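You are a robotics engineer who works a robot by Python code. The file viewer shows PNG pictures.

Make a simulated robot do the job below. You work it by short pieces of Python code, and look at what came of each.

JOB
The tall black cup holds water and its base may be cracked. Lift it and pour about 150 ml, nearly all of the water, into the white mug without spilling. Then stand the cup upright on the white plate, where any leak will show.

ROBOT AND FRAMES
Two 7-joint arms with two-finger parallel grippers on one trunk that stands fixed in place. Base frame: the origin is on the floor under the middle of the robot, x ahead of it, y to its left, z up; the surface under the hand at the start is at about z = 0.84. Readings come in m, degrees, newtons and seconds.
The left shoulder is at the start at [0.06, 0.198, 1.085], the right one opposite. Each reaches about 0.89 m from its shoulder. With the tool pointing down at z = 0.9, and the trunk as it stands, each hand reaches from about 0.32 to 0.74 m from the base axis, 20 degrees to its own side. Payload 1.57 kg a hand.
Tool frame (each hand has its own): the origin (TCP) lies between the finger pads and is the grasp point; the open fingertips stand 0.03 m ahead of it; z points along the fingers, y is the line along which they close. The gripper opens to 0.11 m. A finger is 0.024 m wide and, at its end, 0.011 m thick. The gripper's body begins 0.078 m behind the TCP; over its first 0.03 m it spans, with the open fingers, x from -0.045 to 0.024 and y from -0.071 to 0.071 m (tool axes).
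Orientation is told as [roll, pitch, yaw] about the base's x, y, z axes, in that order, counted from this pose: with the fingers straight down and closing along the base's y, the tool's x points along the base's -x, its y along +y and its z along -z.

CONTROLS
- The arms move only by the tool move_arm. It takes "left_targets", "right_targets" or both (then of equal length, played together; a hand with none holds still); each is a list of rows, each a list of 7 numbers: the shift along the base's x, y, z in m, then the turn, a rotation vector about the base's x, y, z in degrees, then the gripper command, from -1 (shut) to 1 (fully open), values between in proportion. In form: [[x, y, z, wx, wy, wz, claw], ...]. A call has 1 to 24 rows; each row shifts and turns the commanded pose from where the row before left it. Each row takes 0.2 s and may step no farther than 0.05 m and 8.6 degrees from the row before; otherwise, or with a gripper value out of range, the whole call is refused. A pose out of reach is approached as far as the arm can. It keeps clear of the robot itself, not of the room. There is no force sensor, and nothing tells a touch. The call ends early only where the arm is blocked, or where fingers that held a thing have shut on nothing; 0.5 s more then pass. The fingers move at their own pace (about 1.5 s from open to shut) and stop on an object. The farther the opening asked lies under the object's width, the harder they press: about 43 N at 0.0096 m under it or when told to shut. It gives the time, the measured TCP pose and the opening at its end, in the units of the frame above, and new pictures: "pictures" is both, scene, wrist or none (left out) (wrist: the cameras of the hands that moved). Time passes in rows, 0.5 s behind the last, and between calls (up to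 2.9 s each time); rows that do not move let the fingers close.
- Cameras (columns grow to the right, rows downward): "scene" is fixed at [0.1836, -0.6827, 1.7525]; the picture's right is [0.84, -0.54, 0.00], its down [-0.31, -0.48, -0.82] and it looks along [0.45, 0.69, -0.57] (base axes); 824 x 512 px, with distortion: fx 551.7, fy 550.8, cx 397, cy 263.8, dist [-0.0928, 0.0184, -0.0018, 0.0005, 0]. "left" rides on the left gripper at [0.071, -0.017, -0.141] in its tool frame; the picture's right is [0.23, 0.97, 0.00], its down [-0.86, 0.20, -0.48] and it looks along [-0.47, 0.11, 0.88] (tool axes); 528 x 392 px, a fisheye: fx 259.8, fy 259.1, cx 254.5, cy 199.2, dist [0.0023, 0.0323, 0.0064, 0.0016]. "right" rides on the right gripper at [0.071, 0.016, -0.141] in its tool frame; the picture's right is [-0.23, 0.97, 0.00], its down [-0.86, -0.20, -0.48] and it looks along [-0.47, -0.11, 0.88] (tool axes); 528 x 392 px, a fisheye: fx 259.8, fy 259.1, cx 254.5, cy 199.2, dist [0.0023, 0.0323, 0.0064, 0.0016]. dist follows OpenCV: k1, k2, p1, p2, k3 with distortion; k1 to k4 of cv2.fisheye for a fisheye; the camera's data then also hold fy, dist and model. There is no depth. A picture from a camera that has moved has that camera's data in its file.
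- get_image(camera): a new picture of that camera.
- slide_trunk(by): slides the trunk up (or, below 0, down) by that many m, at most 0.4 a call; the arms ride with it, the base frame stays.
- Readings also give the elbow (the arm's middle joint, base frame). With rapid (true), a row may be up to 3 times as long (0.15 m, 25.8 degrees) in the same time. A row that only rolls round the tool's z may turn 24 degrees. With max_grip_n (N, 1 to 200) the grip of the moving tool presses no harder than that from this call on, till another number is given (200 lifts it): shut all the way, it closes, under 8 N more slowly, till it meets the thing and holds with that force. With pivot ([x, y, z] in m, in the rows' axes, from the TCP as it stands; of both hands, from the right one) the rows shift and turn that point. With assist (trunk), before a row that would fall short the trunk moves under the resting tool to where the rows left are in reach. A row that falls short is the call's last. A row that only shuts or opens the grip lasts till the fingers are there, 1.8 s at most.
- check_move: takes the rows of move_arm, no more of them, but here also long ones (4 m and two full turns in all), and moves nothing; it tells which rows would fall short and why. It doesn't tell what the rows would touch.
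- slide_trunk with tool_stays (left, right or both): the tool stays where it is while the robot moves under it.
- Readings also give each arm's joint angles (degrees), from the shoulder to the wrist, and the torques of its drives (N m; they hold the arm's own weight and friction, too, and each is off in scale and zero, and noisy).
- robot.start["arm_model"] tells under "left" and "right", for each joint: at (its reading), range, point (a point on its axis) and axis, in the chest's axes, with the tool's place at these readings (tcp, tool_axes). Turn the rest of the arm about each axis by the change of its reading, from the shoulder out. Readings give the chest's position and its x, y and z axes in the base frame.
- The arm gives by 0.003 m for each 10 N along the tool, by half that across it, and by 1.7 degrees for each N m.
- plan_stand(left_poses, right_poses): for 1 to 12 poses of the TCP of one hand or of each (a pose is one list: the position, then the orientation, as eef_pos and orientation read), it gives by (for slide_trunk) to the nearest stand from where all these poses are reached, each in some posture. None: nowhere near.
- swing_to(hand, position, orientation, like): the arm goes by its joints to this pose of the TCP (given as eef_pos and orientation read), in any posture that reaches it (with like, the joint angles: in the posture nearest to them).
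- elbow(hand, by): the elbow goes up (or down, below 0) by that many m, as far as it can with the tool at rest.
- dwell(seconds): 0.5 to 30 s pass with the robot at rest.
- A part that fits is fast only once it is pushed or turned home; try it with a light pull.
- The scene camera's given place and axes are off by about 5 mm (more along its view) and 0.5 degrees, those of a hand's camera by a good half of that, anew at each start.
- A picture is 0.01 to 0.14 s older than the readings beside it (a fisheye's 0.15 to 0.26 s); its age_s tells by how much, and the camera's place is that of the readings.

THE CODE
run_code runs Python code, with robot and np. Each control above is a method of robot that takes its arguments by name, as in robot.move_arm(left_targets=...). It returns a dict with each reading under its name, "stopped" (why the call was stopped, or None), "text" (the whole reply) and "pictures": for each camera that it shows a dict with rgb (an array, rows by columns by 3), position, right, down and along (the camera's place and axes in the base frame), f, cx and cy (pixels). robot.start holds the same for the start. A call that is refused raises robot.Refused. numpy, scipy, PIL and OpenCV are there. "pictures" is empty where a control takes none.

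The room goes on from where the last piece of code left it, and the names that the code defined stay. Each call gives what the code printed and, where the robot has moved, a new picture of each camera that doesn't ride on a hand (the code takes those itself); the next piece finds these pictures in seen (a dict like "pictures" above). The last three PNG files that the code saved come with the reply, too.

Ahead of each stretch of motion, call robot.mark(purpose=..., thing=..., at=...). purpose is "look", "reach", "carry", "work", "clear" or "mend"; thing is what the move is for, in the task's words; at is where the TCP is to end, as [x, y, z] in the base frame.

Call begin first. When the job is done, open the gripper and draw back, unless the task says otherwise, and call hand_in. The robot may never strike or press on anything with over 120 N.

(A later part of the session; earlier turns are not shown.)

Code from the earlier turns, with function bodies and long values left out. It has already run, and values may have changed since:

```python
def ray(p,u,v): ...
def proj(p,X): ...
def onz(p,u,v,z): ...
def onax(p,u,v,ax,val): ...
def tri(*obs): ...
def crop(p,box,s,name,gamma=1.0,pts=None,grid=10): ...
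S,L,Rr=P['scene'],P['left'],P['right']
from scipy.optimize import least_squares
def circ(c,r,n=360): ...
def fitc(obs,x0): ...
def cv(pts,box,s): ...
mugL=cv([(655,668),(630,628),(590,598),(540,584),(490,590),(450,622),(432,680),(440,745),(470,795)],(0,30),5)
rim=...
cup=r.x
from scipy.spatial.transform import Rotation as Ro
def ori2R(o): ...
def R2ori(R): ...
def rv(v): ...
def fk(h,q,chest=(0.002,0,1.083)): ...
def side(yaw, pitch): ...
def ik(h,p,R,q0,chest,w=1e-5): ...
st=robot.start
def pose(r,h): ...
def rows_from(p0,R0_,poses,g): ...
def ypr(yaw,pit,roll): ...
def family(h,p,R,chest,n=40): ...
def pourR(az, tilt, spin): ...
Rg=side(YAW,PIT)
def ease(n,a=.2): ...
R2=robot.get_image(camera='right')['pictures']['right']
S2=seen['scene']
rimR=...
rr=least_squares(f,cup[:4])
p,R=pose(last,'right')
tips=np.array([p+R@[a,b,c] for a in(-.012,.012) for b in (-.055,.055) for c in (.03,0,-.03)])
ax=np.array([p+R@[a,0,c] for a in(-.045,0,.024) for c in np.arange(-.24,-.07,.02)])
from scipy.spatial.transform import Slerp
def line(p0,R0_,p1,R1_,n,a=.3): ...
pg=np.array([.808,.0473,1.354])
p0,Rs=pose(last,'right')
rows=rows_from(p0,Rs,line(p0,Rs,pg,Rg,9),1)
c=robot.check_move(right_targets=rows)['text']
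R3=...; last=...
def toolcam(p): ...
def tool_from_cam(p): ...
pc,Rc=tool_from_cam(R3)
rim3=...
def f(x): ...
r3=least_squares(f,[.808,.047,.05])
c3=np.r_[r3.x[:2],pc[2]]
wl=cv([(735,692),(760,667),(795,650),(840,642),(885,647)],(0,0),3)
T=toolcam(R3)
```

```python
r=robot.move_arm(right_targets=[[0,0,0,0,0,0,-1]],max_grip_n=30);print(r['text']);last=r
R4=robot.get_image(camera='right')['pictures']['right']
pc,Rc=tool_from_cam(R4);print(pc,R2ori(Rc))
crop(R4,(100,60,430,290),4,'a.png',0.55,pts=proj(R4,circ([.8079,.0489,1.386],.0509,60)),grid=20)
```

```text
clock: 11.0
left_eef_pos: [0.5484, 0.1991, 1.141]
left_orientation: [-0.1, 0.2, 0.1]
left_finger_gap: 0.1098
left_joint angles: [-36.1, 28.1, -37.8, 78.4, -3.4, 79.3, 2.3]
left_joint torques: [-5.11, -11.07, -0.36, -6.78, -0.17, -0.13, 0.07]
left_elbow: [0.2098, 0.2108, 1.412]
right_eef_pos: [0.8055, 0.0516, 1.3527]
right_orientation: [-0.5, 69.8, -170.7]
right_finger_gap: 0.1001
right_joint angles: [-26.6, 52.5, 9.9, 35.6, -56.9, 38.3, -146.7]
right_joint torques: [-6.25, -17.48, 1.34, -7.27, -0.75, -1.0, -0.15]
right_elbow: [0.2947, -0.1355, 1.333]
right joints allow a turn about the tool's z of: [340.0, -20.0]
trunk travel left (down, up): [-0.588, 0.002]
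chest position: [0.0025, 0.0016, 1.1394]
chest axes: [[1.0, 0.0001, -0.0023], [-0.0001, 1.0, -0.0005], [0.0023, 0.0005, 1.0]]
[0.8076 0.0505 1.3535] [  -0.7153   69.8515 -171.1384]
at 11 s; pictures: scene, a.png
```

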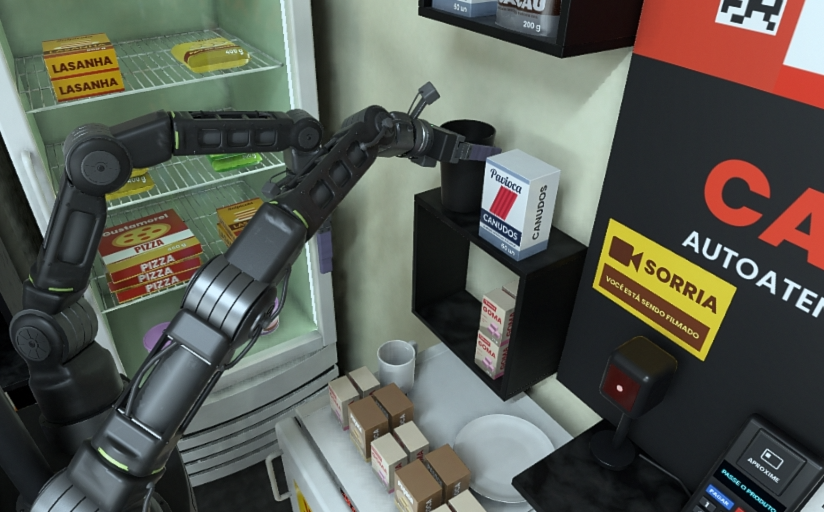

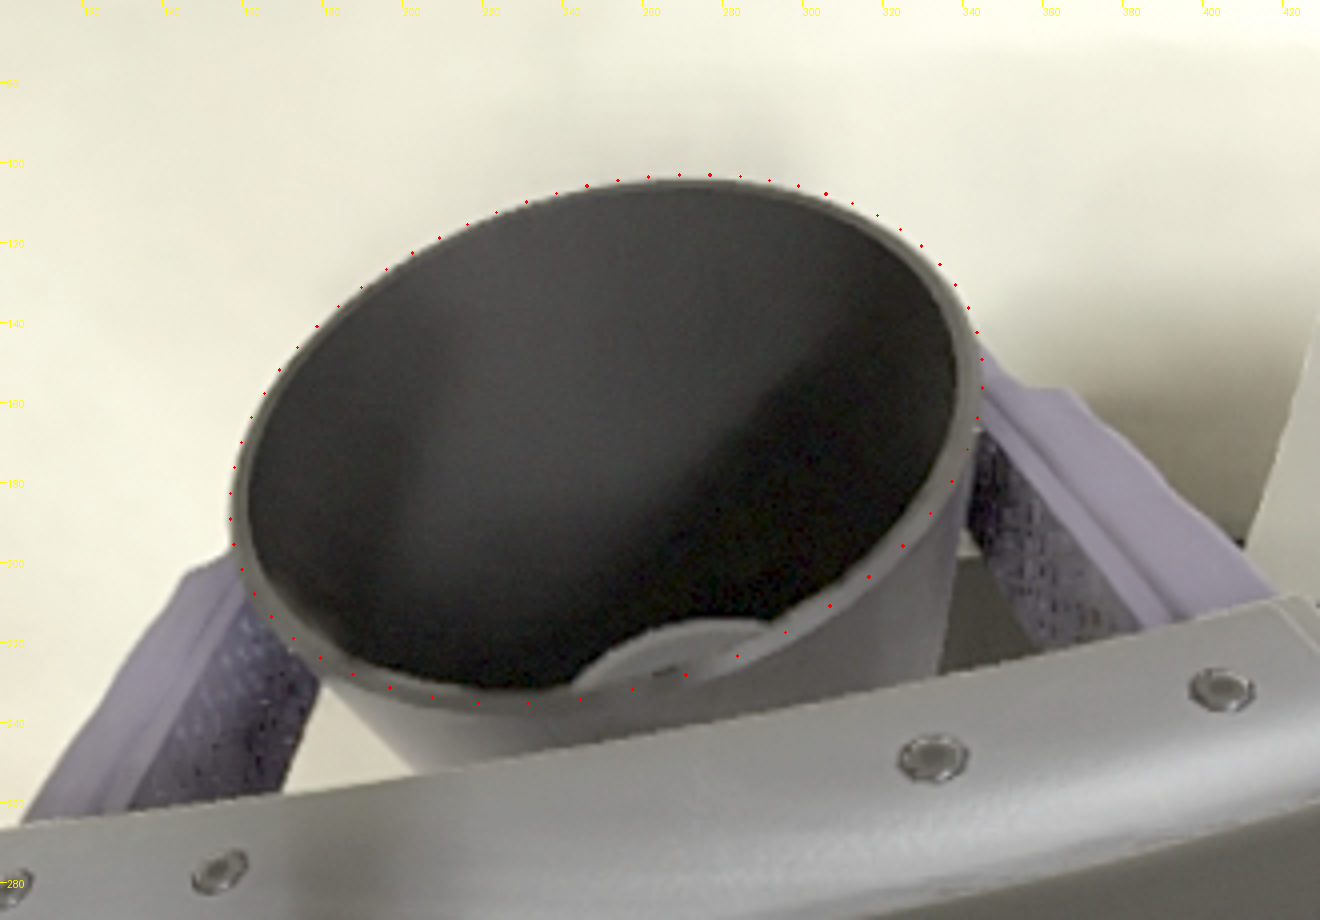

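```python
for q in [(1112,467),(1045,421),(1215,545),(1285,615)]: print('finger outer',onax(T,q[0]/3,q[1]/3,0,.0143))
Ra=Rc.T@rv([0,0,10])  # cup axes in tool frame
Ra=Ro.from_matrix(Ra).as_matrix()
ob=-Ra[:,2]*.118; H=.1505; RT=.0518; RB=.0412
def boxpts(lo,hi,d=.005):
    g=[np.linspace(a,b,max(2,int((b-a)/d)+1)) for a,b in zip(lo,hi)];X=np.stack(np.meshgrid(*g),-1).reshape(-1,3)
    return X[(np.isclose(X,lo)|np.isclose(X,hi)).any(1)]
grip=np.vstack([boxpts([-.012,.05,.005],[.012,.061,.03],.003),boxpts([-.012,-.061,.005],[.012,-.05,.03],.003),boxpts([-.013,.05,-.078],[.013,.066,.008],.003),boxpts([-.013,-.066,-.078],[.013,-.05,.008],.003),
  boxpts([-.024,-.071,-.125],[.024,.071,-.075]),boxpts([-.047,-.03,-.125],[0,.03,-.078]),boxpts([.05,-.005,-.18],[.105,.04,-.13],.01)]+[circ([0,0,z],.047,24) for z in np.arange(-.29,-.12,.01)])
def cuppts(): return np.vstack([circ([0,0,z],RB+(RT-RB)*z/H,72) for z in np.linspace(0,H,40)])@Ra.T+ob
mug=np.array([.6365,.0245,.942])
OB=dict(shelf=([.747,-.195,.927],[.89,.125,1.235]),straw=([.757,-.161,1.236],[.828,-.061,1.386]),brown1=([.478,-.114,.84],[.587,-.042,.947]),brown2=([.478,-.291,.84],[.587,-.218,.947]),beige=([.478,-.38,.84],[.569,.04,.935]),kiosk=([.635,-.9,.9],[.89,-.328,.945]),lefthand=([.52,.127,1.11],[.595,.27,1.45]),upper=([.747,-.195,1.575],[.89,.125,1.9]))
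def clear(p,R,pts):
    X=pts@R.T+p;o={}
    for k,(lo,hi) in OB.items():
        d=np.maximum(np.array(lo)-X,X-np.array(hi)); o[k]=(np.linalg.norm(np.maximum(d,0),axis=1)+np.minimum(d.max(1),0)).min()
    d=np.stack([np.hypot(*(X[:,:2]-mug[:2]).T)-.041,X[:,2]-mug[2]],1);o['mug']=(np.linalg.norm(np.maximum(d,0),axis=1)+np.minimum(d.max(1),0)).min()
    return o
def show(o,th=.04): return {k:round(float(v)*1000) for k,v in o.items() if v<th}
def pourpose(az,tilt,spin,back,up):
    Cw=rv([0,0,az-90])@rv([-tilt,0,0]); R=Cw@rv([0,0,spin])@Ra.T
    lip=mug+np.array([-back*np.cos(np.radians(az)),-back*np.sin(np.radians(az)),up])
    basec=lip-Cw@[0,RT,H]
    return basec-R@ob,R
allp=np.vstack([grip,cuppts()])
for spin in (0,10,20,30):
    for tilt,up in ((55,.05),(68,.03),(75,.028),(84,.022)):
        p,R=pourpose(105,tilt,spin,.015,up);print(spin,tilt,up,p,show(clear(p,R,allp)))
def vol(tilt,head=0,ri0=.0385,ri1=.049,Hi=.145):
    z=np.linspace(0,Hi,400);r=ri0+(ri1-ri0)*z/Hi;t=np.radians(tilt)
    d=np.clip((ri1-head/np.sin(t)-(Hi-z)/np.tan(t))/r,-1,1)
    return (r*r*(np.arccos(d)-d*np.sqrt(1-d*d))).mean()*Hi*1e6
print([(t,round(vol(t)),round(vol(t,.002))) for t in range(64,88,2)])
```

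```text
finger outer [ 0.0143  0.0697 -0.0104]
finger outer [0.0143 0.0672 0.0222]
finger outer [ 0.0143  0.0719 -0.0462]
finger outer [ 0.0143  0.0712 -0.067 ]
0 55 0.05 [ 0.655  -0.0444  1.0158] {'shelf': 27, 'brown1': 23, 'beige': 24, 'mug': 12}
0 68 0.03 [ 0.6532 -0.0378  1.0079] {'shelf': 25, 'brown1': 11, 'beige': 8, 'mug': 4}
0 75 0.028 [ 0.652  -0.0333  1.0116] {'shelf': 26, 'brown1': 9, 'beige': 9, 'mug': 6}
0 84 0.022 [ 0.6501 -0.0264  1.0121] {'shelf': 27, 'brown1': 5, 'beige': 6, 'mug': 5}
10 55 0.05 [ 0.655  -0.0444  1.0158] {'shelf': 27, 'brown1': 26, 'beige': 36, 'mug': 13}
10 68 0.03 [ 0.6532 -0.0378  1.0079] {'shelf': 25, 'brown1': 11, 'beige': 21, 'mug': 4}
10 75 0.028 [ 0.652  -0.0333  1.0116] {'shelf': 26, 'brown1': 11, 'beige': 23, 'mug': 6}
10 84 0.022 [ 0.6501 -0.0264  1.0121] {'shelf': 27, 'brown1': 9, 'beige': 21, 'mug': 4}
20 55 0.05 [ 0.655  -0.0444  1.0158] {'shelf': 27, 'brown1': 30, 'mug': 12}
20 68 0.03 [ 0.6532 -0.0378  1.0079] {'shelf': 25, 'brown1': 18, 'beige': 34, 'mug': 2}
20 75 0.028 [ 0.652  -0.0333  1.0116] {'shelf': 26, 'brown1': 19, 'beige': 36, 'mug': 4}
20 84 0.022 [ 0.6501 -0.0264  1.0121] {'shelf': 27, 'brown1': 18, 'beige': 35, 'lefthand': 38, 'mug': 5}
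30 55 0.05 [ 0.655  -0.0444  1.0158] {'shelf': 27, 'brown1': 30, 'mug': 12}
30 68 0.03 [ 0.6532 -0.0378  1.0079] {'shelf': 25, 'brown1': 20, 'mug': 2}
30 75 0.028 [ 0.652  -0.0333  1.0116] {'shelf': 26, 'brown1': 23, 'mug': 3}
30 84 0.022 [ 0.6501 -0.0264  1.0121] {'shelf': 27, 'brown1': 23, 'lefthand': 34, 'mug': 4}
[(64, 270, 293), (66, 236, 258), (68, 202, 224), (70, 170, 191), (72, 140, 160), (74, 112, 130), (76, 85, 103), (78, 61, 77), (80, 40, 54), (82, 21, 34), (84, 7, 17), (86, 0, 4)]
at 11 s; pictures: none, as the robot has not moved
```

```python
from scipy.interpolate import PchipInterpolator
def spline(W,n,a=.25,wt=None):
    W=np.array(W,float);d=np.r_[0,np.cumsum(np.linalg.norm(np.diff(W[:,:3],axis=0),axis=1) if wt is None else wt)]
    return PchipInterpolator(d/d[-1],W)(ease(n,a))
def cupR(az,tilt,spin): return rv([0,0,az-90])@rv([-tilt,0,0])@rv([0,0,spin])@Ra.T
p0,Rs=pose(last,'right')
pe,Re=pourpose(105,52,15,.018,.07)
W=[[*p0,0,-5],[*(p0+[-.004,-.001,.016]),0,-5],[.75,.038,1.378,0,-5],[.68,.012,1.368,0,-5],[.652,-.03,1.28,8,-3],[.652,-.048,1.16,32,5],[*pe,52,15]]
X=spline(W,24,.25,wt=[.035,.06,.075,.09,.10,.11])
path=[(x[:3],cupR(105,x[3],x[4])) for x in X]
rows=rows_from(p0,Rs,path,-1)
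for (p,R),w in zip(path,rows): print(p,round(np.linalg.norm(w[:3]),3),round(np.linalg.norm(w[3:6]),1),show(clear(p,R,allp),.05))
print(robot.check_move(right_targets=rows)['text'])
for yE in (10,20,30):
    full=path[1::2]+[pourpose(105,70,15,.015,.036),pourpose(105,88,15,.015,.03),pourpose(105,55,15,.02,.07),(np.array([.655,-.12,1.09]),cupR(105,25,10)),(np.array([.67,-.23,1.09]),cupR(105,0,yE-15)),(np.array([.7,-.257,1.03]),cupR(105,0,yE-15)),(np.array([.7,-.257,.965]),cupR(105,0,yE-15))]
    print(yE,robot.check_move(right_targets=rows_from(p0,Rs,full,-1))['text'],show(clear(*full[-1],allp)))
```

```text
[0.8055 0.0516 1.3539] 0.001 0.3 {'shelf': 1, 'straw': 32}
[0.8052 0.0515 1.3576] 0.004 0.0 {'shelf': 5, 'straw': 32}
[0.8041 0.0512 1.3631] 0.006 0.0 {'shelf': 10, 'straw': 32}
[0.8015 0.0506 1.3687] 0.006 0.0 {'shelf': 16, 'straw': 33}
[0.7909 0.0482 1.3731] 0.012 0.0 {'shelf': 20, 'straw': 36}
[0.7668 0.0425 1.3771] 0.025 0.0 {'shelf': 24, 'straw': 34}
[0.741  0.0354 1.3778] 0.027 0.0 {'shelf': 25, 'straw': 32, 'lefthand': 44}
[0.7131 0.027  1.3754] 0.029 0.0 {'shelf': 22, 'straw': 33, 'lefthand': 47}
[0.6884 0.0172 1.3709] 0.027 0.0 {'shelf': 25, 'straw': 35}
[0.674  0.0064 1.3627] 0.02 0.2 {'shelf': 33, 'straw': 43}
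[ 0.6629 -0.0072  1.3403] 0.028 1.8 {'shelf': 41}
[ 0.6549 -0.0207  1.3095] 0.035 2.9 {'shelf': 46}
[ 0.652  -0.0303  1.2788] 0.032 3.4 {'shelf': 47}
[ 0.652 -0.037  1.249] 0.031 5.2 {'shelf': 46}
[ 0.652  -0.0428  1.2172] 0.032 7.2 {'shelf': 44}
[ 0.652  -0.0468  1.1848] 0.033 7.6 {'shelf': 40}
[ 0.652  -0.048   1.1535] 0.031 6.5 {'shelf': 38}
[ 0.6524 -0.0482  1.1229] 0.031 5.7 {'shelf': 35}
[ 0.6533 -0.0483  1.0951] 0.028 5.0 {'shelf': 32}
[ 0.6542 -0.0484  1.0725] 0.023 3.9 {'shelf': 30}
[ 0.655  -0.0484  1.0551] 0.017 2.9 {'shelf': 29}
[ 0.6556 -0.0484  1.0427] 0.012 2.0 {'shelf': 27, 'mug': 38}
[ 0.6559 -0.0484  1.0353] 0.007 1.2 {'shelf': 27, 'brown1': 47, 'mug': 31}
[ 0.656  -0.0484  1.0328] 0.002 0.4 {'shelf': 27, 'brown1': 45, 'mug': 29}
every row is in reach
10 every row is in reach {'shelf': 24, 'brown2': 8, 'beige': 25, 'kiosk': 8}
20 every row is in reach {'shelf': 26, 'brown2': 8, 'beige': 25, 'kiosk': 10}
30 every row is in reach {'shelf': 26, 'brown2': 9, 'beige': 27, 'kiosk': 3}
at 11 s; pictures: scene
```

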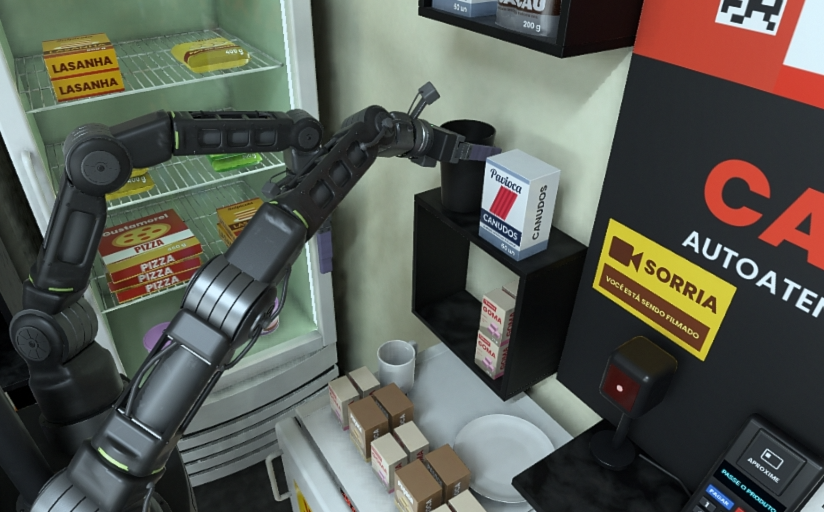

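```python
robot.mark(purpose='carry',thing='tall black cup',at=[float(x) for x in pe])
r=robot.move_arm(right_targets=rows);print(r['text']);last=r
R5=robot.get_image(camera='right')['pictures']['right'];L5=robot.get_image(camera='left')['pictures']['left']
p5,Rc5=tool_from_cam(R5);print(p5,R2ori(Rc5),'want',pe,R2ori(Re))
def rimw(p,R,z=H,r=RT): return (circ([0,0,z],r,60)@Ra.T+ob)@R.T+p
crop(R5,(0,0,528,392),3,'a.png',0.7,pts=np.vstack([proj(R5,rimw(p5,Rc5)),proj(R5,circ(mug,.04,40))]),grid=20)
crop(L5,(0,30,260,250),4,'b.png',0.8,pts=np.vstack([proj(L5,rimw(p5,Rc5)),proj(L5,circ(mug,.04,40))]),grid=20)
```

```text
clock: 16.2
left_eef_pos: [0.5485, 0.1986, 1.141]
left_orientation: [-0.1, 0.2, 0.1]
left_finger_gap: 0.1098
left_joint angles: [-36.1, 28.1, -37.8, 78.4, -3.4, 79.2, 2.3]
left_joint torques: [-5.08, -10.56, -0.32, -6.79, -0.07, -0.04, 0.04]
left_elbow: [0.2126, 0.2085, 1.4135]
right_eef_pos: [0.6589, -0.0497, 1.0343]
right_orientation: [62.3, 30.7, -97.5]
right_finger_gap: 0.1001
right_joint angles: [-26.0, 35.1, -10.8, 118.0, -156.4, 37.7, -83.3]
right_joint torques: [-5.49, -14.88, 2.05, -7.43, -0.74, 1.88, -0.15]
right_elbow: [0.2469, -0.1989, 1.3884]
right joints allow a turn about the tool's z of: [350.0, -110.0]
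trunk travel left (down, up): [-0.588, 0.002]
chest position: [0.0024, 0.0012, 1.1397]
chest axes: [[1.0, 0.0, -0.0022], [0.0, 1.0, -0.0002], [0.0022, 0.0002, 1.0]]
[ 0.6585 -0.0493  1.036 ] [ 62.236   30.7899 -97.6154] want [ 0.656  -0.0484  1.0328] [ 62.3153  30.8609 -97.9285]
at 16 s; pictures: scene, a.png, b.png
```

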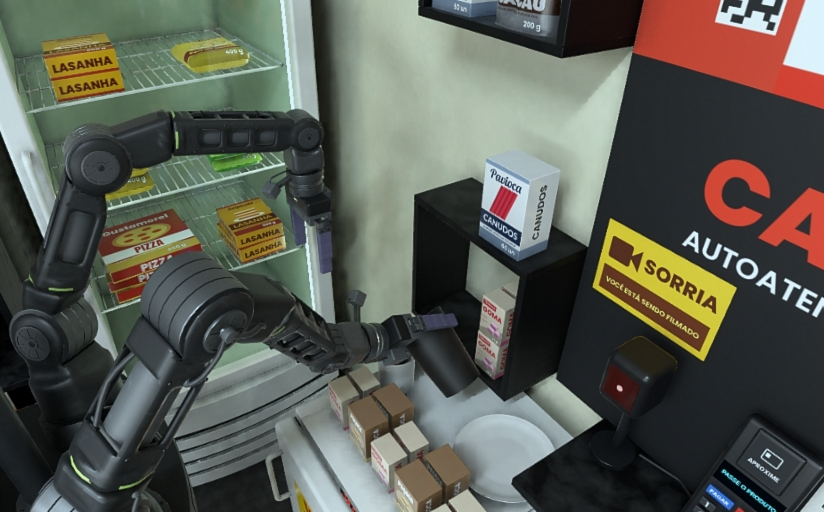

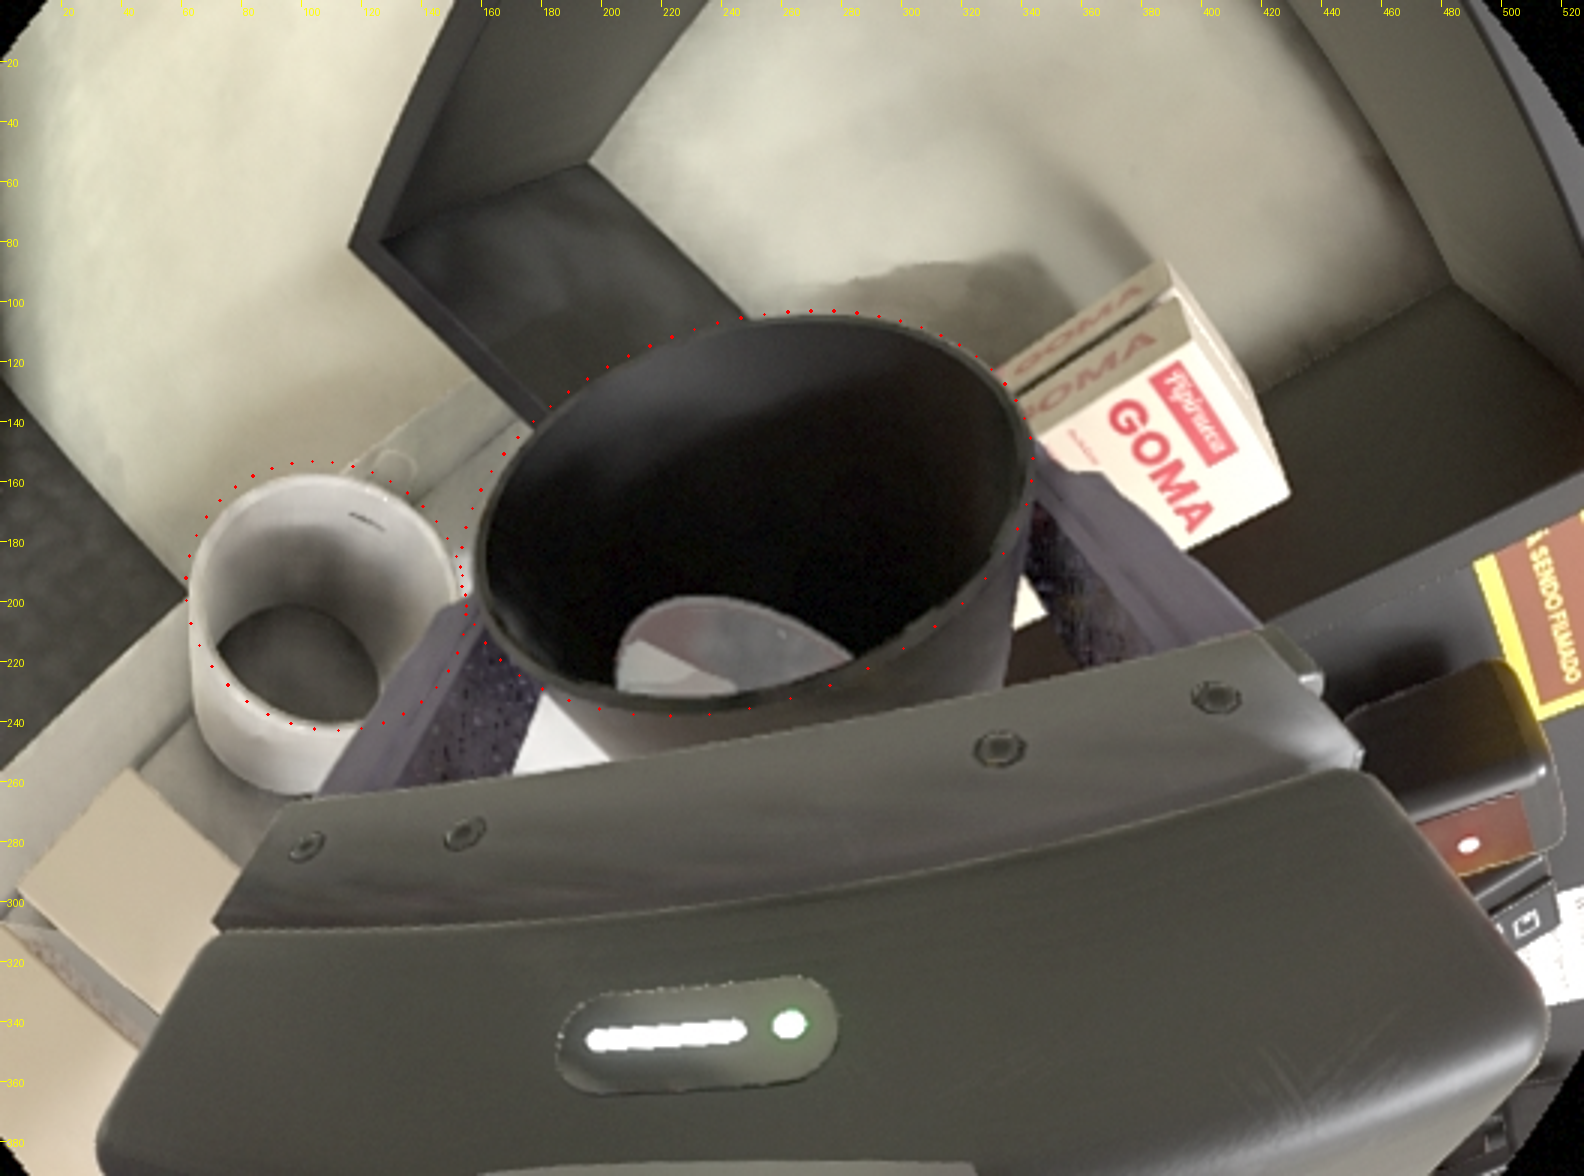

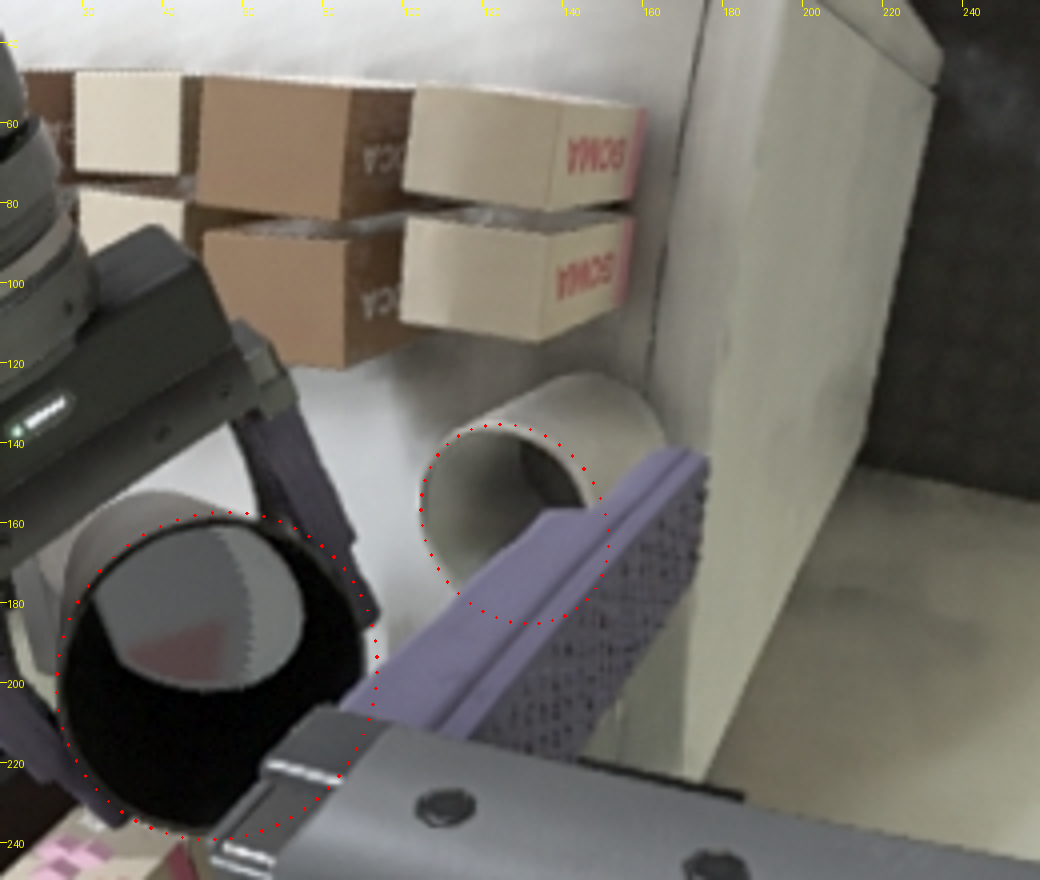

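```python
S5=seen['scene']
crop(L5,(0,140,110,250),10,'a.png',0.55,grid=10)
crop(R5,(50,90,360,280),5,'b.png',0.55,grid=10)
crop(S5,(385,300,505,410),9,'c.png',0.5,grid=10,pts=np.vstack([proj(S5,rimw(p5,Rc5)),proj(S5,rimw(p5,Rc5,0,RB))]))
```

```text
at 16 s; pictures: a.png, b.png, c.png
```

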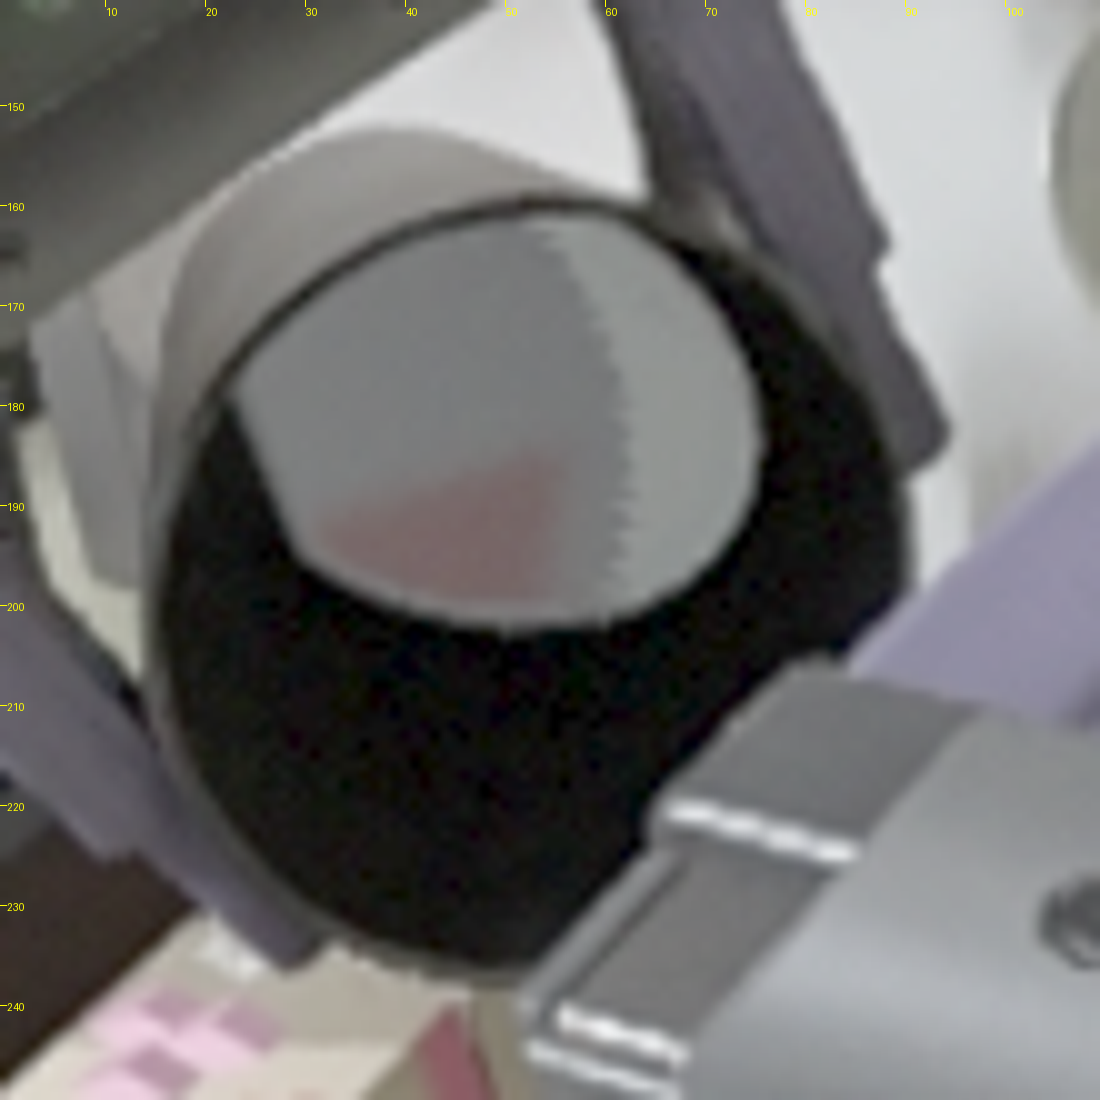

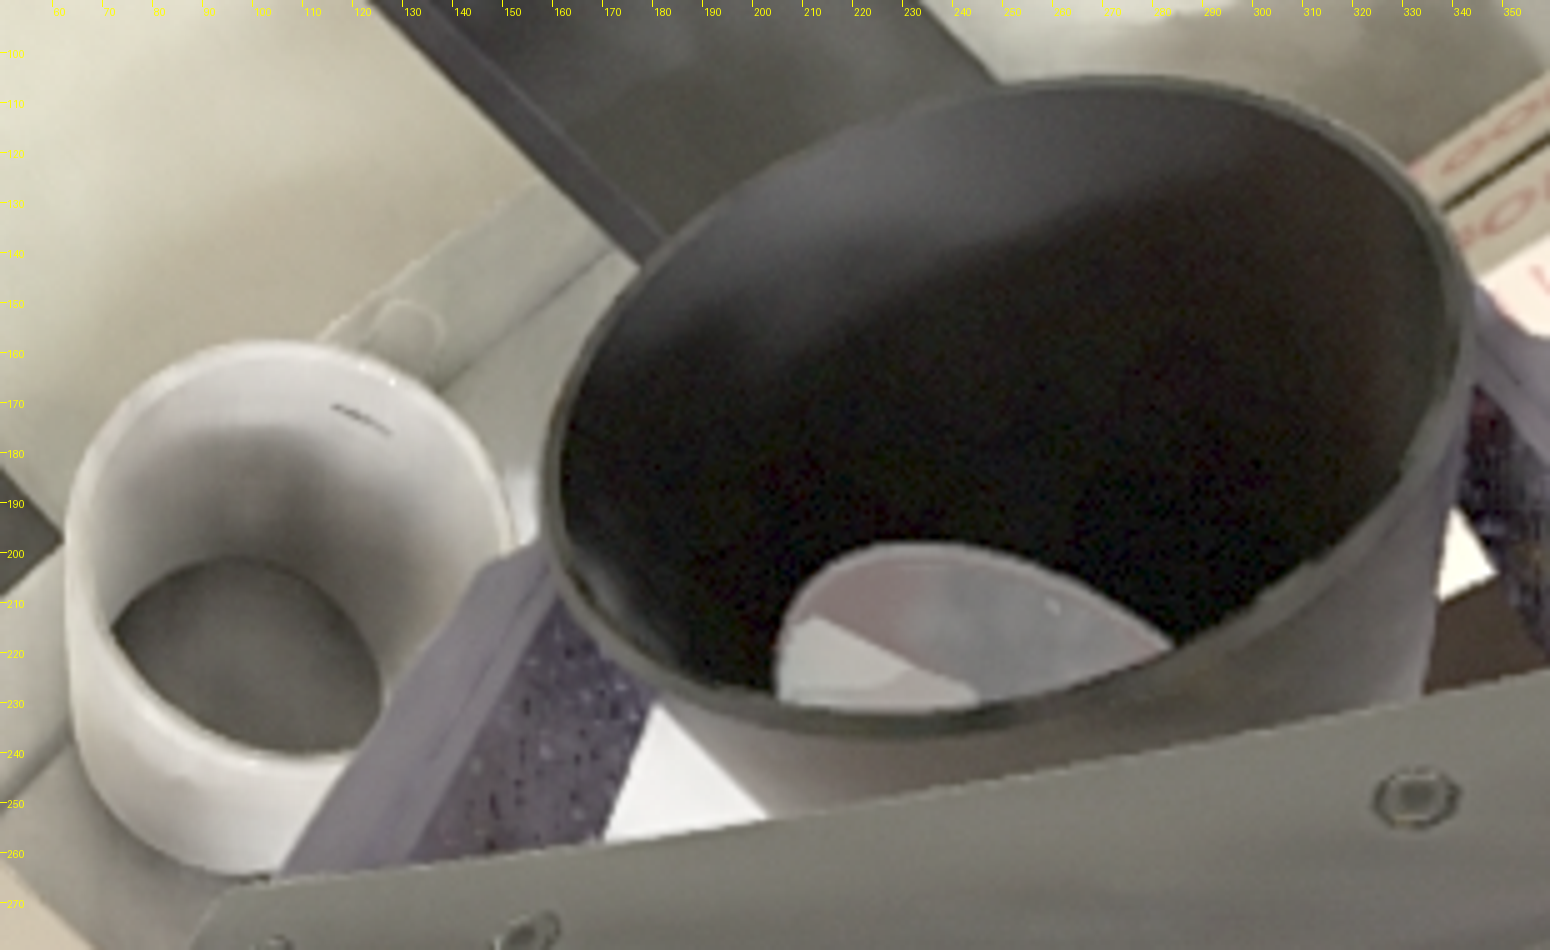

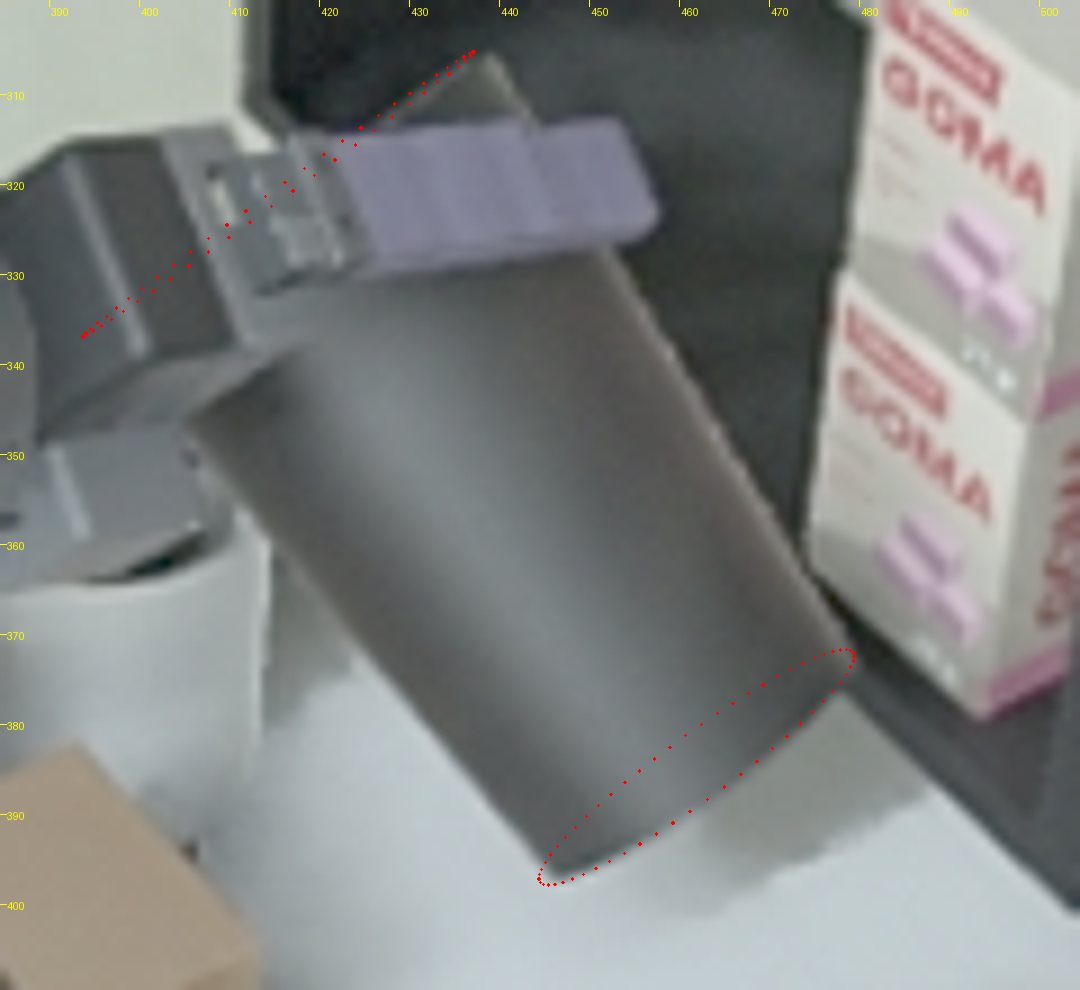

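```python
from scipy.spatial import cKDTree
mugR=cv([(64,520),(78,460),(120,400),(180,358),(260,339),(340,348),(410,377),(465,422),(500,478),(513,530)],(50,90),5)
mugS2=cv([(453,225),(470,170),(530,130),(610,116),(690,132),(745,175),(761,220),(745,275),(690,318),(610,336),(530,320),(470,275)],(320,325),8)
print('mug',fitc([(S2,mugS2),(L,mugL),(R5,mugR)],[.63,0.02,.94,.04]))
print('mug RL',fitc([(L,mugL),(R5,mugR)],[.63,0.02,.94,.04])[0],'RS',fitc([(S2,mugS2),(R5,mugR)],[.63,0.02,.94,.04])[0])
inR=cv([(559,480),(580,390),(650,283),(1010,96),(1120,86),(1230,97),(1330,138),(1410,210),(1447,310),(1435,400),(1380,500),(1270,595),(1175,650),(1050,693),(920,712),(800,706),(690,680),(600,600)],(50,90),5)
outR=cv([(538,480),(560,385),(615,295),(1010,84),(1120,73),(1230,84),(1330,121),(1420,190),(1475,300),(910,738),(780,728),(670,692)],(50,90),5)
wR=cv([(776,690),(778,640),(800,592),(845,555),(910,541),(980,546),(1050,567),(1120,605),(1168,641)],(50,90),5)
inL=cv([(160,620),(175,510),(215,410),(300,305),(400,242),(500,212),(570,209),(760,282),(840,375),(885,480),(897,560),(480,960),(380,945),(280,885),(200,775)],(0,140),10)
wL=cv([(680,262),(730,325),(760,400),(764,460),(745,525),(700,580),(620,622),(520,635),(420,620),(340,588)],(0,140),10)
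chL=cv([(238,410),(265,480),(292,545)],(0,140),10)
baseL=cv([(200,235),(260,170),(330,135),(400,127),(460,137)],(0,140),10)
baseS=cv([(560,880),(620,853),(700,800),(780,742),(835,692)],(385,300),9)
silS=cv([(190,430),(330,610),(440,745),(530,855),(500,65),(620,270),(720,435),(800,560)],(385,300),9)
def cupmodel(x):
    c=x[:3];az,t=x[3:5];ri1,ri0,Hi,w,lev=x[5:10]
    C=rv([0,0,az-90])@rv([-t,0,0]); tr=lambda X:X@C.T+c
    o=dict(inn=tr(circ([0,0,0],ri1,1500)),out=tr(circ([0,0,0],ri1+w,1500)))
    k=(ri1-ri0)/Hi; rb=ri1+w-k*H
    o['base']=tr(circ([0,0,-H],rb,1000))
    ph=np.linspace(0,2*np.pi,2000);tt=np.radians(t)
    # water plane: z cos t - y sin t = -ri1 sin t - lev
    d=-ri1*np.sin(tt)-lev
    z=(d+ri1*np.sin(ph)*np.sin(tt))/(np.cos(tt)-k*np.sin(ph)*np.sin(tt));r=ri1+k*z
    m=(z>-Hi-.01)&(z<.01)
    o['w']=tr(np.stack([r*np.cos(ph),r*np.sin(ph),z],1)[m]) if m.sum()>2 else tr(np.array([[0,ri0,-Hi]]*3))
    yy=(-Hi*np.cos(tt)-d)/np.sin(tt);xs=np.linspace(-.04,.04,600)
    o['ch']=tr(np.stack([xs,yy+0*xs,-Hi+0*xs],1));o['C']=C;o['rb']=rb
    return o
def dist(p,X,pts): return cKDTree(proj(p,X)).query(pts)[0]
def sil(p,x,o,pts):
    out=[];zz=np.linspace(-H,0,151);cs=x[:3]+np.outer(zz,o['C'][:,2]);rs=np.interp(zz,[-H,0],[o['rb'],x[5]+x[8]])
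    for q in pts:
        a,d=ray(p,*q);out.append((np.linalg.norm(np.cross(cs-a,d),axis=1)-rs).min()*550)
    return np.array(out)
c5=p5+Rc5@(ob+Ra[:,2]*H);a5=Rc5@Ra[:,2];az5,t5=np.degrees(np.arctan2(a5[1],a5[0])),np.degrees(np.arccos(a5[2]));print(c5,az5,t5)
def f(x):
    o=cupmodel(x);dl=x[10:12];ds=x[12:14]
    return np.r_[dist(R5,o['inn'],inR),dist(R5,o['out'],outR),dist(R5,o['w'],wR),2*dist(L5,o['inn'],inL+dl),2*dist(L5,o['w'],wL+dl),2*dist(L5,o['ch'],chL+dl),dist(L5,o['base'],baseL+dl),dist(S5,o['base'],baseS+ds),2*sil(S5,x,o,silS+ds),dl/2,ds/2]
inR,outR,wR,inL,wL,chL,baseL,baseS,silS=map(np.array,(inR,outR,wR,inL,wL,chL,baseL,baseS,silS))
x0=np.r_[c5,az5,t5,.048,.038,.145,.003,.04,0,0,0,0]
rf=least_squares(f,x0,x_scale=[.001]*3+[1,1]+[.001]*5+[1]*4,diff_step=None);x5=rf.x;print(x5,np.sqrt((rf.fun**2).mean()))
print('vol',vol(x5[4],-x5[9],x5[6],x5[5],x5[7]))
o=cupmodel(x5)
crop(L5,(0,140,110,250),8,'a.png',0.55,pts=proj(L5,np.vstack([o[k][::25] for k in('inn','w','ch','base')]))-x5[10:12])
crop(R5,(50,90,360,280),4,'b.png',0.55,pts=proj(R5,np.vstack([o[k][::25] for k in('inn','w','out')])))
```

```text
mug (array([0.6356, 0.0237, 0.9411, 0.0397]), array([-0.0002,  0.0016,  0.002 ,  0.0025,  0.0029,  0.0023,  0.0016,  0.0012,  0.0007,  0.0005, -0.0004, -0.0006, -0.0013,  0.0004,  0.0007,  0.0004,  0.0006,
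        0.0003, -0.0009, -0.0008, -0.0015, -0.0005, -0.0005, -0.0011, -0.0015, -0.002 , -0.0021, -0.0014, -0.0007, -0.0008, -0.0014]))
mug RL [0.635  0.0231 0.9405 0.0392] RS [0.6341 0.0217 0.9439 0.0398]
[ 0.6518 -0.0246  1.056 ] 105.28478388227367 52.03736332596393
[  0.651   -0.026    1.0575 105.316   51.6532   0.0476   0.0376   0.1458   0.0028   0.0309   0.0447   0.1032  -0.9558   0.7864] 0.5304300974603825
vol 182.98236286659747
at 16 s; pictures: a.png, b.png
```

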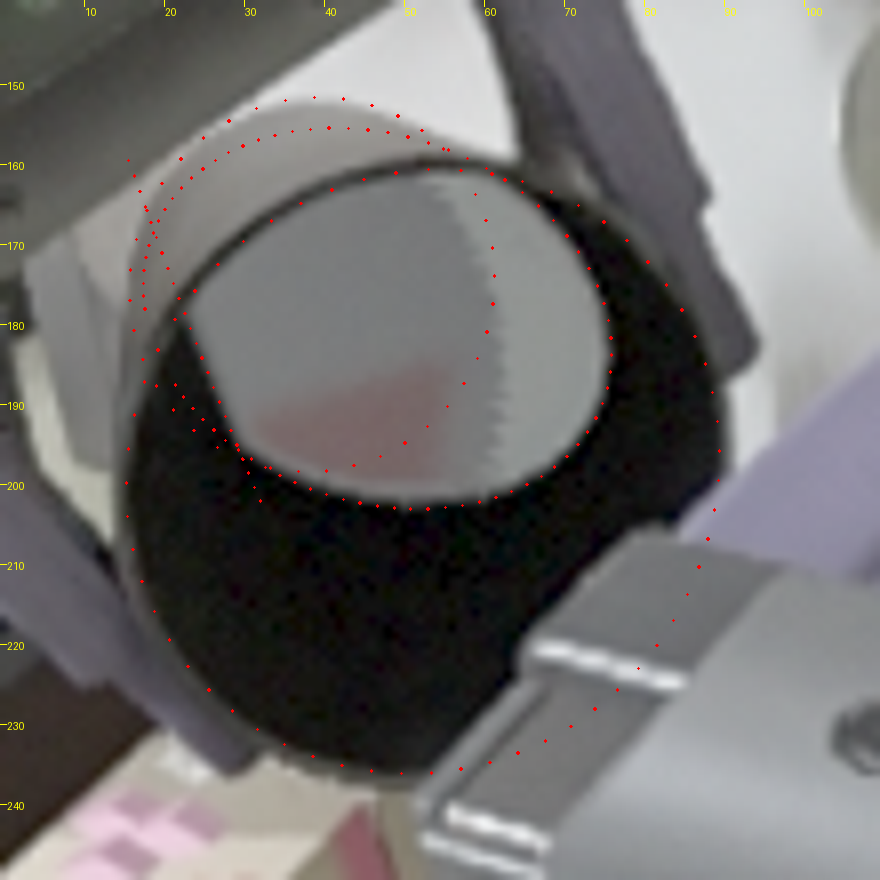

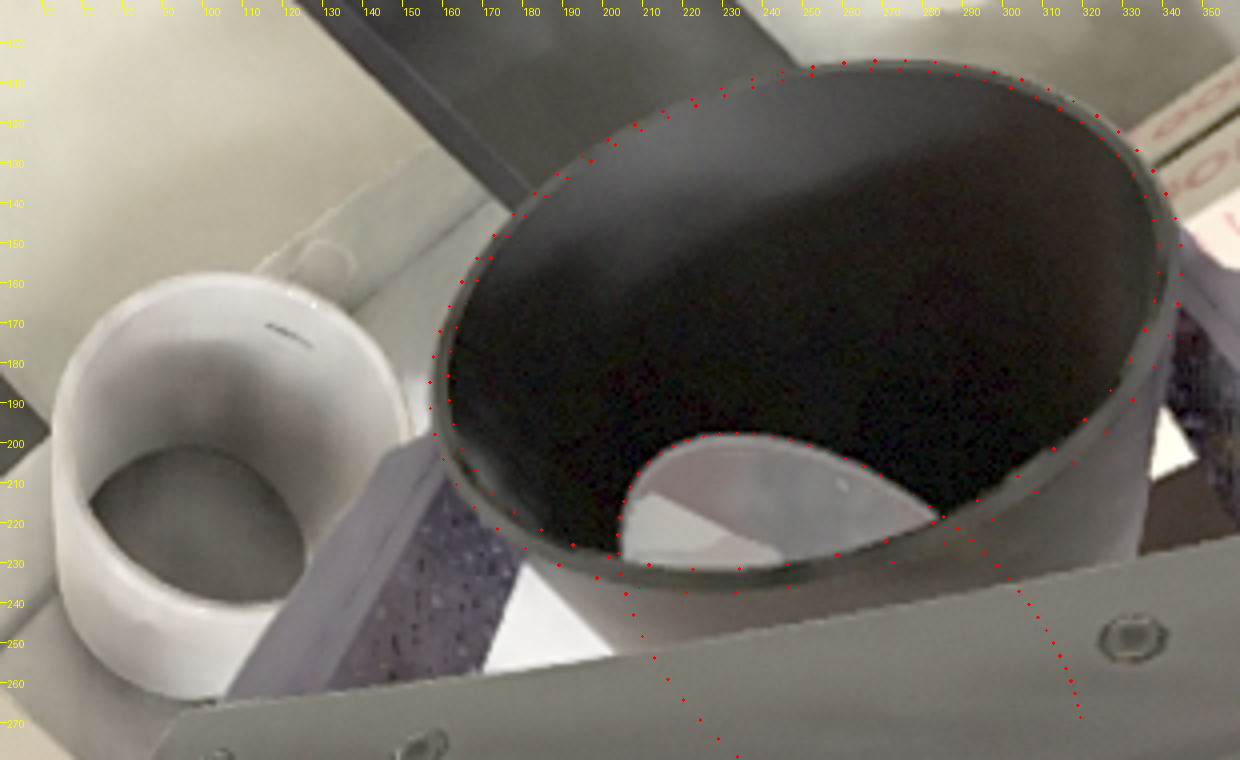

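```python
mug=np.array([.635,.023,.942])
p0,Rs=p5,Rc5
ss=ease(9,.35);pa,_=pourpose(105,52,15,.018,.07)
path=[]
for s in ss:
    p,R=pourpose(105,52+14*s,15,.018-.007*s,.07-.033*s);path.append((p+(p0-pa)*(1-s),R))
print(show(clear(*path[-1],allp)))
robot.mark(purpose='work',thing='pour water from the black cup into the white mug',at=[float(x) for x in path[-1][0]])
r=robot.move_arm(right_targets=rows_from(p0,Rs,path,-1));last=r
print({k:r[k] for k in r if k.startswith('right') or k in('stopped','clock')})
def look():
    Rp=robot.get_image(camera='right')['pictures']['right'];Lp=robot.get_image(camera='left')['pictures']['left']
    p,R=tool_from_cam(Rp)
    c=p+R@Rc5.T@(x5[:3]-p5);a=R@Rc5.T@cupmodel(x5)['C'][:,2]
    x=x5.copy();x[:3]=c;x[3]=np.degrees(np.arctan2(a[1],a[0]));x[4]=np.degrees(np.arccos(a[2]))
    o=cupmodel(x);lip=o['inn'][np.argmin(o['inn'][:,2])];print('tcp',p,'az,tilt',x[3:5],'lip-mug',lip-mug)
    return Rp,Lp,p,R,x
from scipy.optimize import brentq
def withvol(x,V):
    x=x.copy();x[9]=brentq(lambda l:vol(x[4],-l,x[6],x[5],x[7])-V,-.05,.14);return x
R6,L6,p6,Rc6,x6=look();o=cupmodel(withvol(x6,183))
crop(L6,(20,110,180,260),7,'a.png',0.55,pts=proj(L6,np.vstack([o[k][::25] for k in('inn','w','ch')]+[circ(mug,.04,40)])))
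crop(R6,(30,90,360,290),4,'b.png',0.55,pts=proj(R6,np.vstack([o[k][::25] for k in('inn','w')]+[circ(mug,.04,40)])))
```

```text
{'shelf': 28, 'brown1': 22, 'beige': 35, 'mug': 8}
{'stopped': None, 'clock': 18.4, 'right_eef_pos': [0.6511, -0.039, 1.0108], 'right_orientation': [68.3, 18.1, -95.4], 'right_finger_gap': 0.1001, 'right_joint angles': [-33.0, 42.4, -14.6, 117.9, -149.3, 47.5, -93.8], 'right_joint torques': [-6.36, -15.04, 0.9, -6.68, -0.63, 1.84, -0.22], 'right_elbow': [0.2623, -0.1576, 1.3744], "right joints allow a turn about the tool's z of": [330.0, -130.0]}
tcp [ 0.6497 -0.0383  1.0117] az,tilt [105.2185  65.3993] lip-mug [ 0.0009 -0.0146  0.0415]
at 19 s; pictures: scene, a.png, b.png
```

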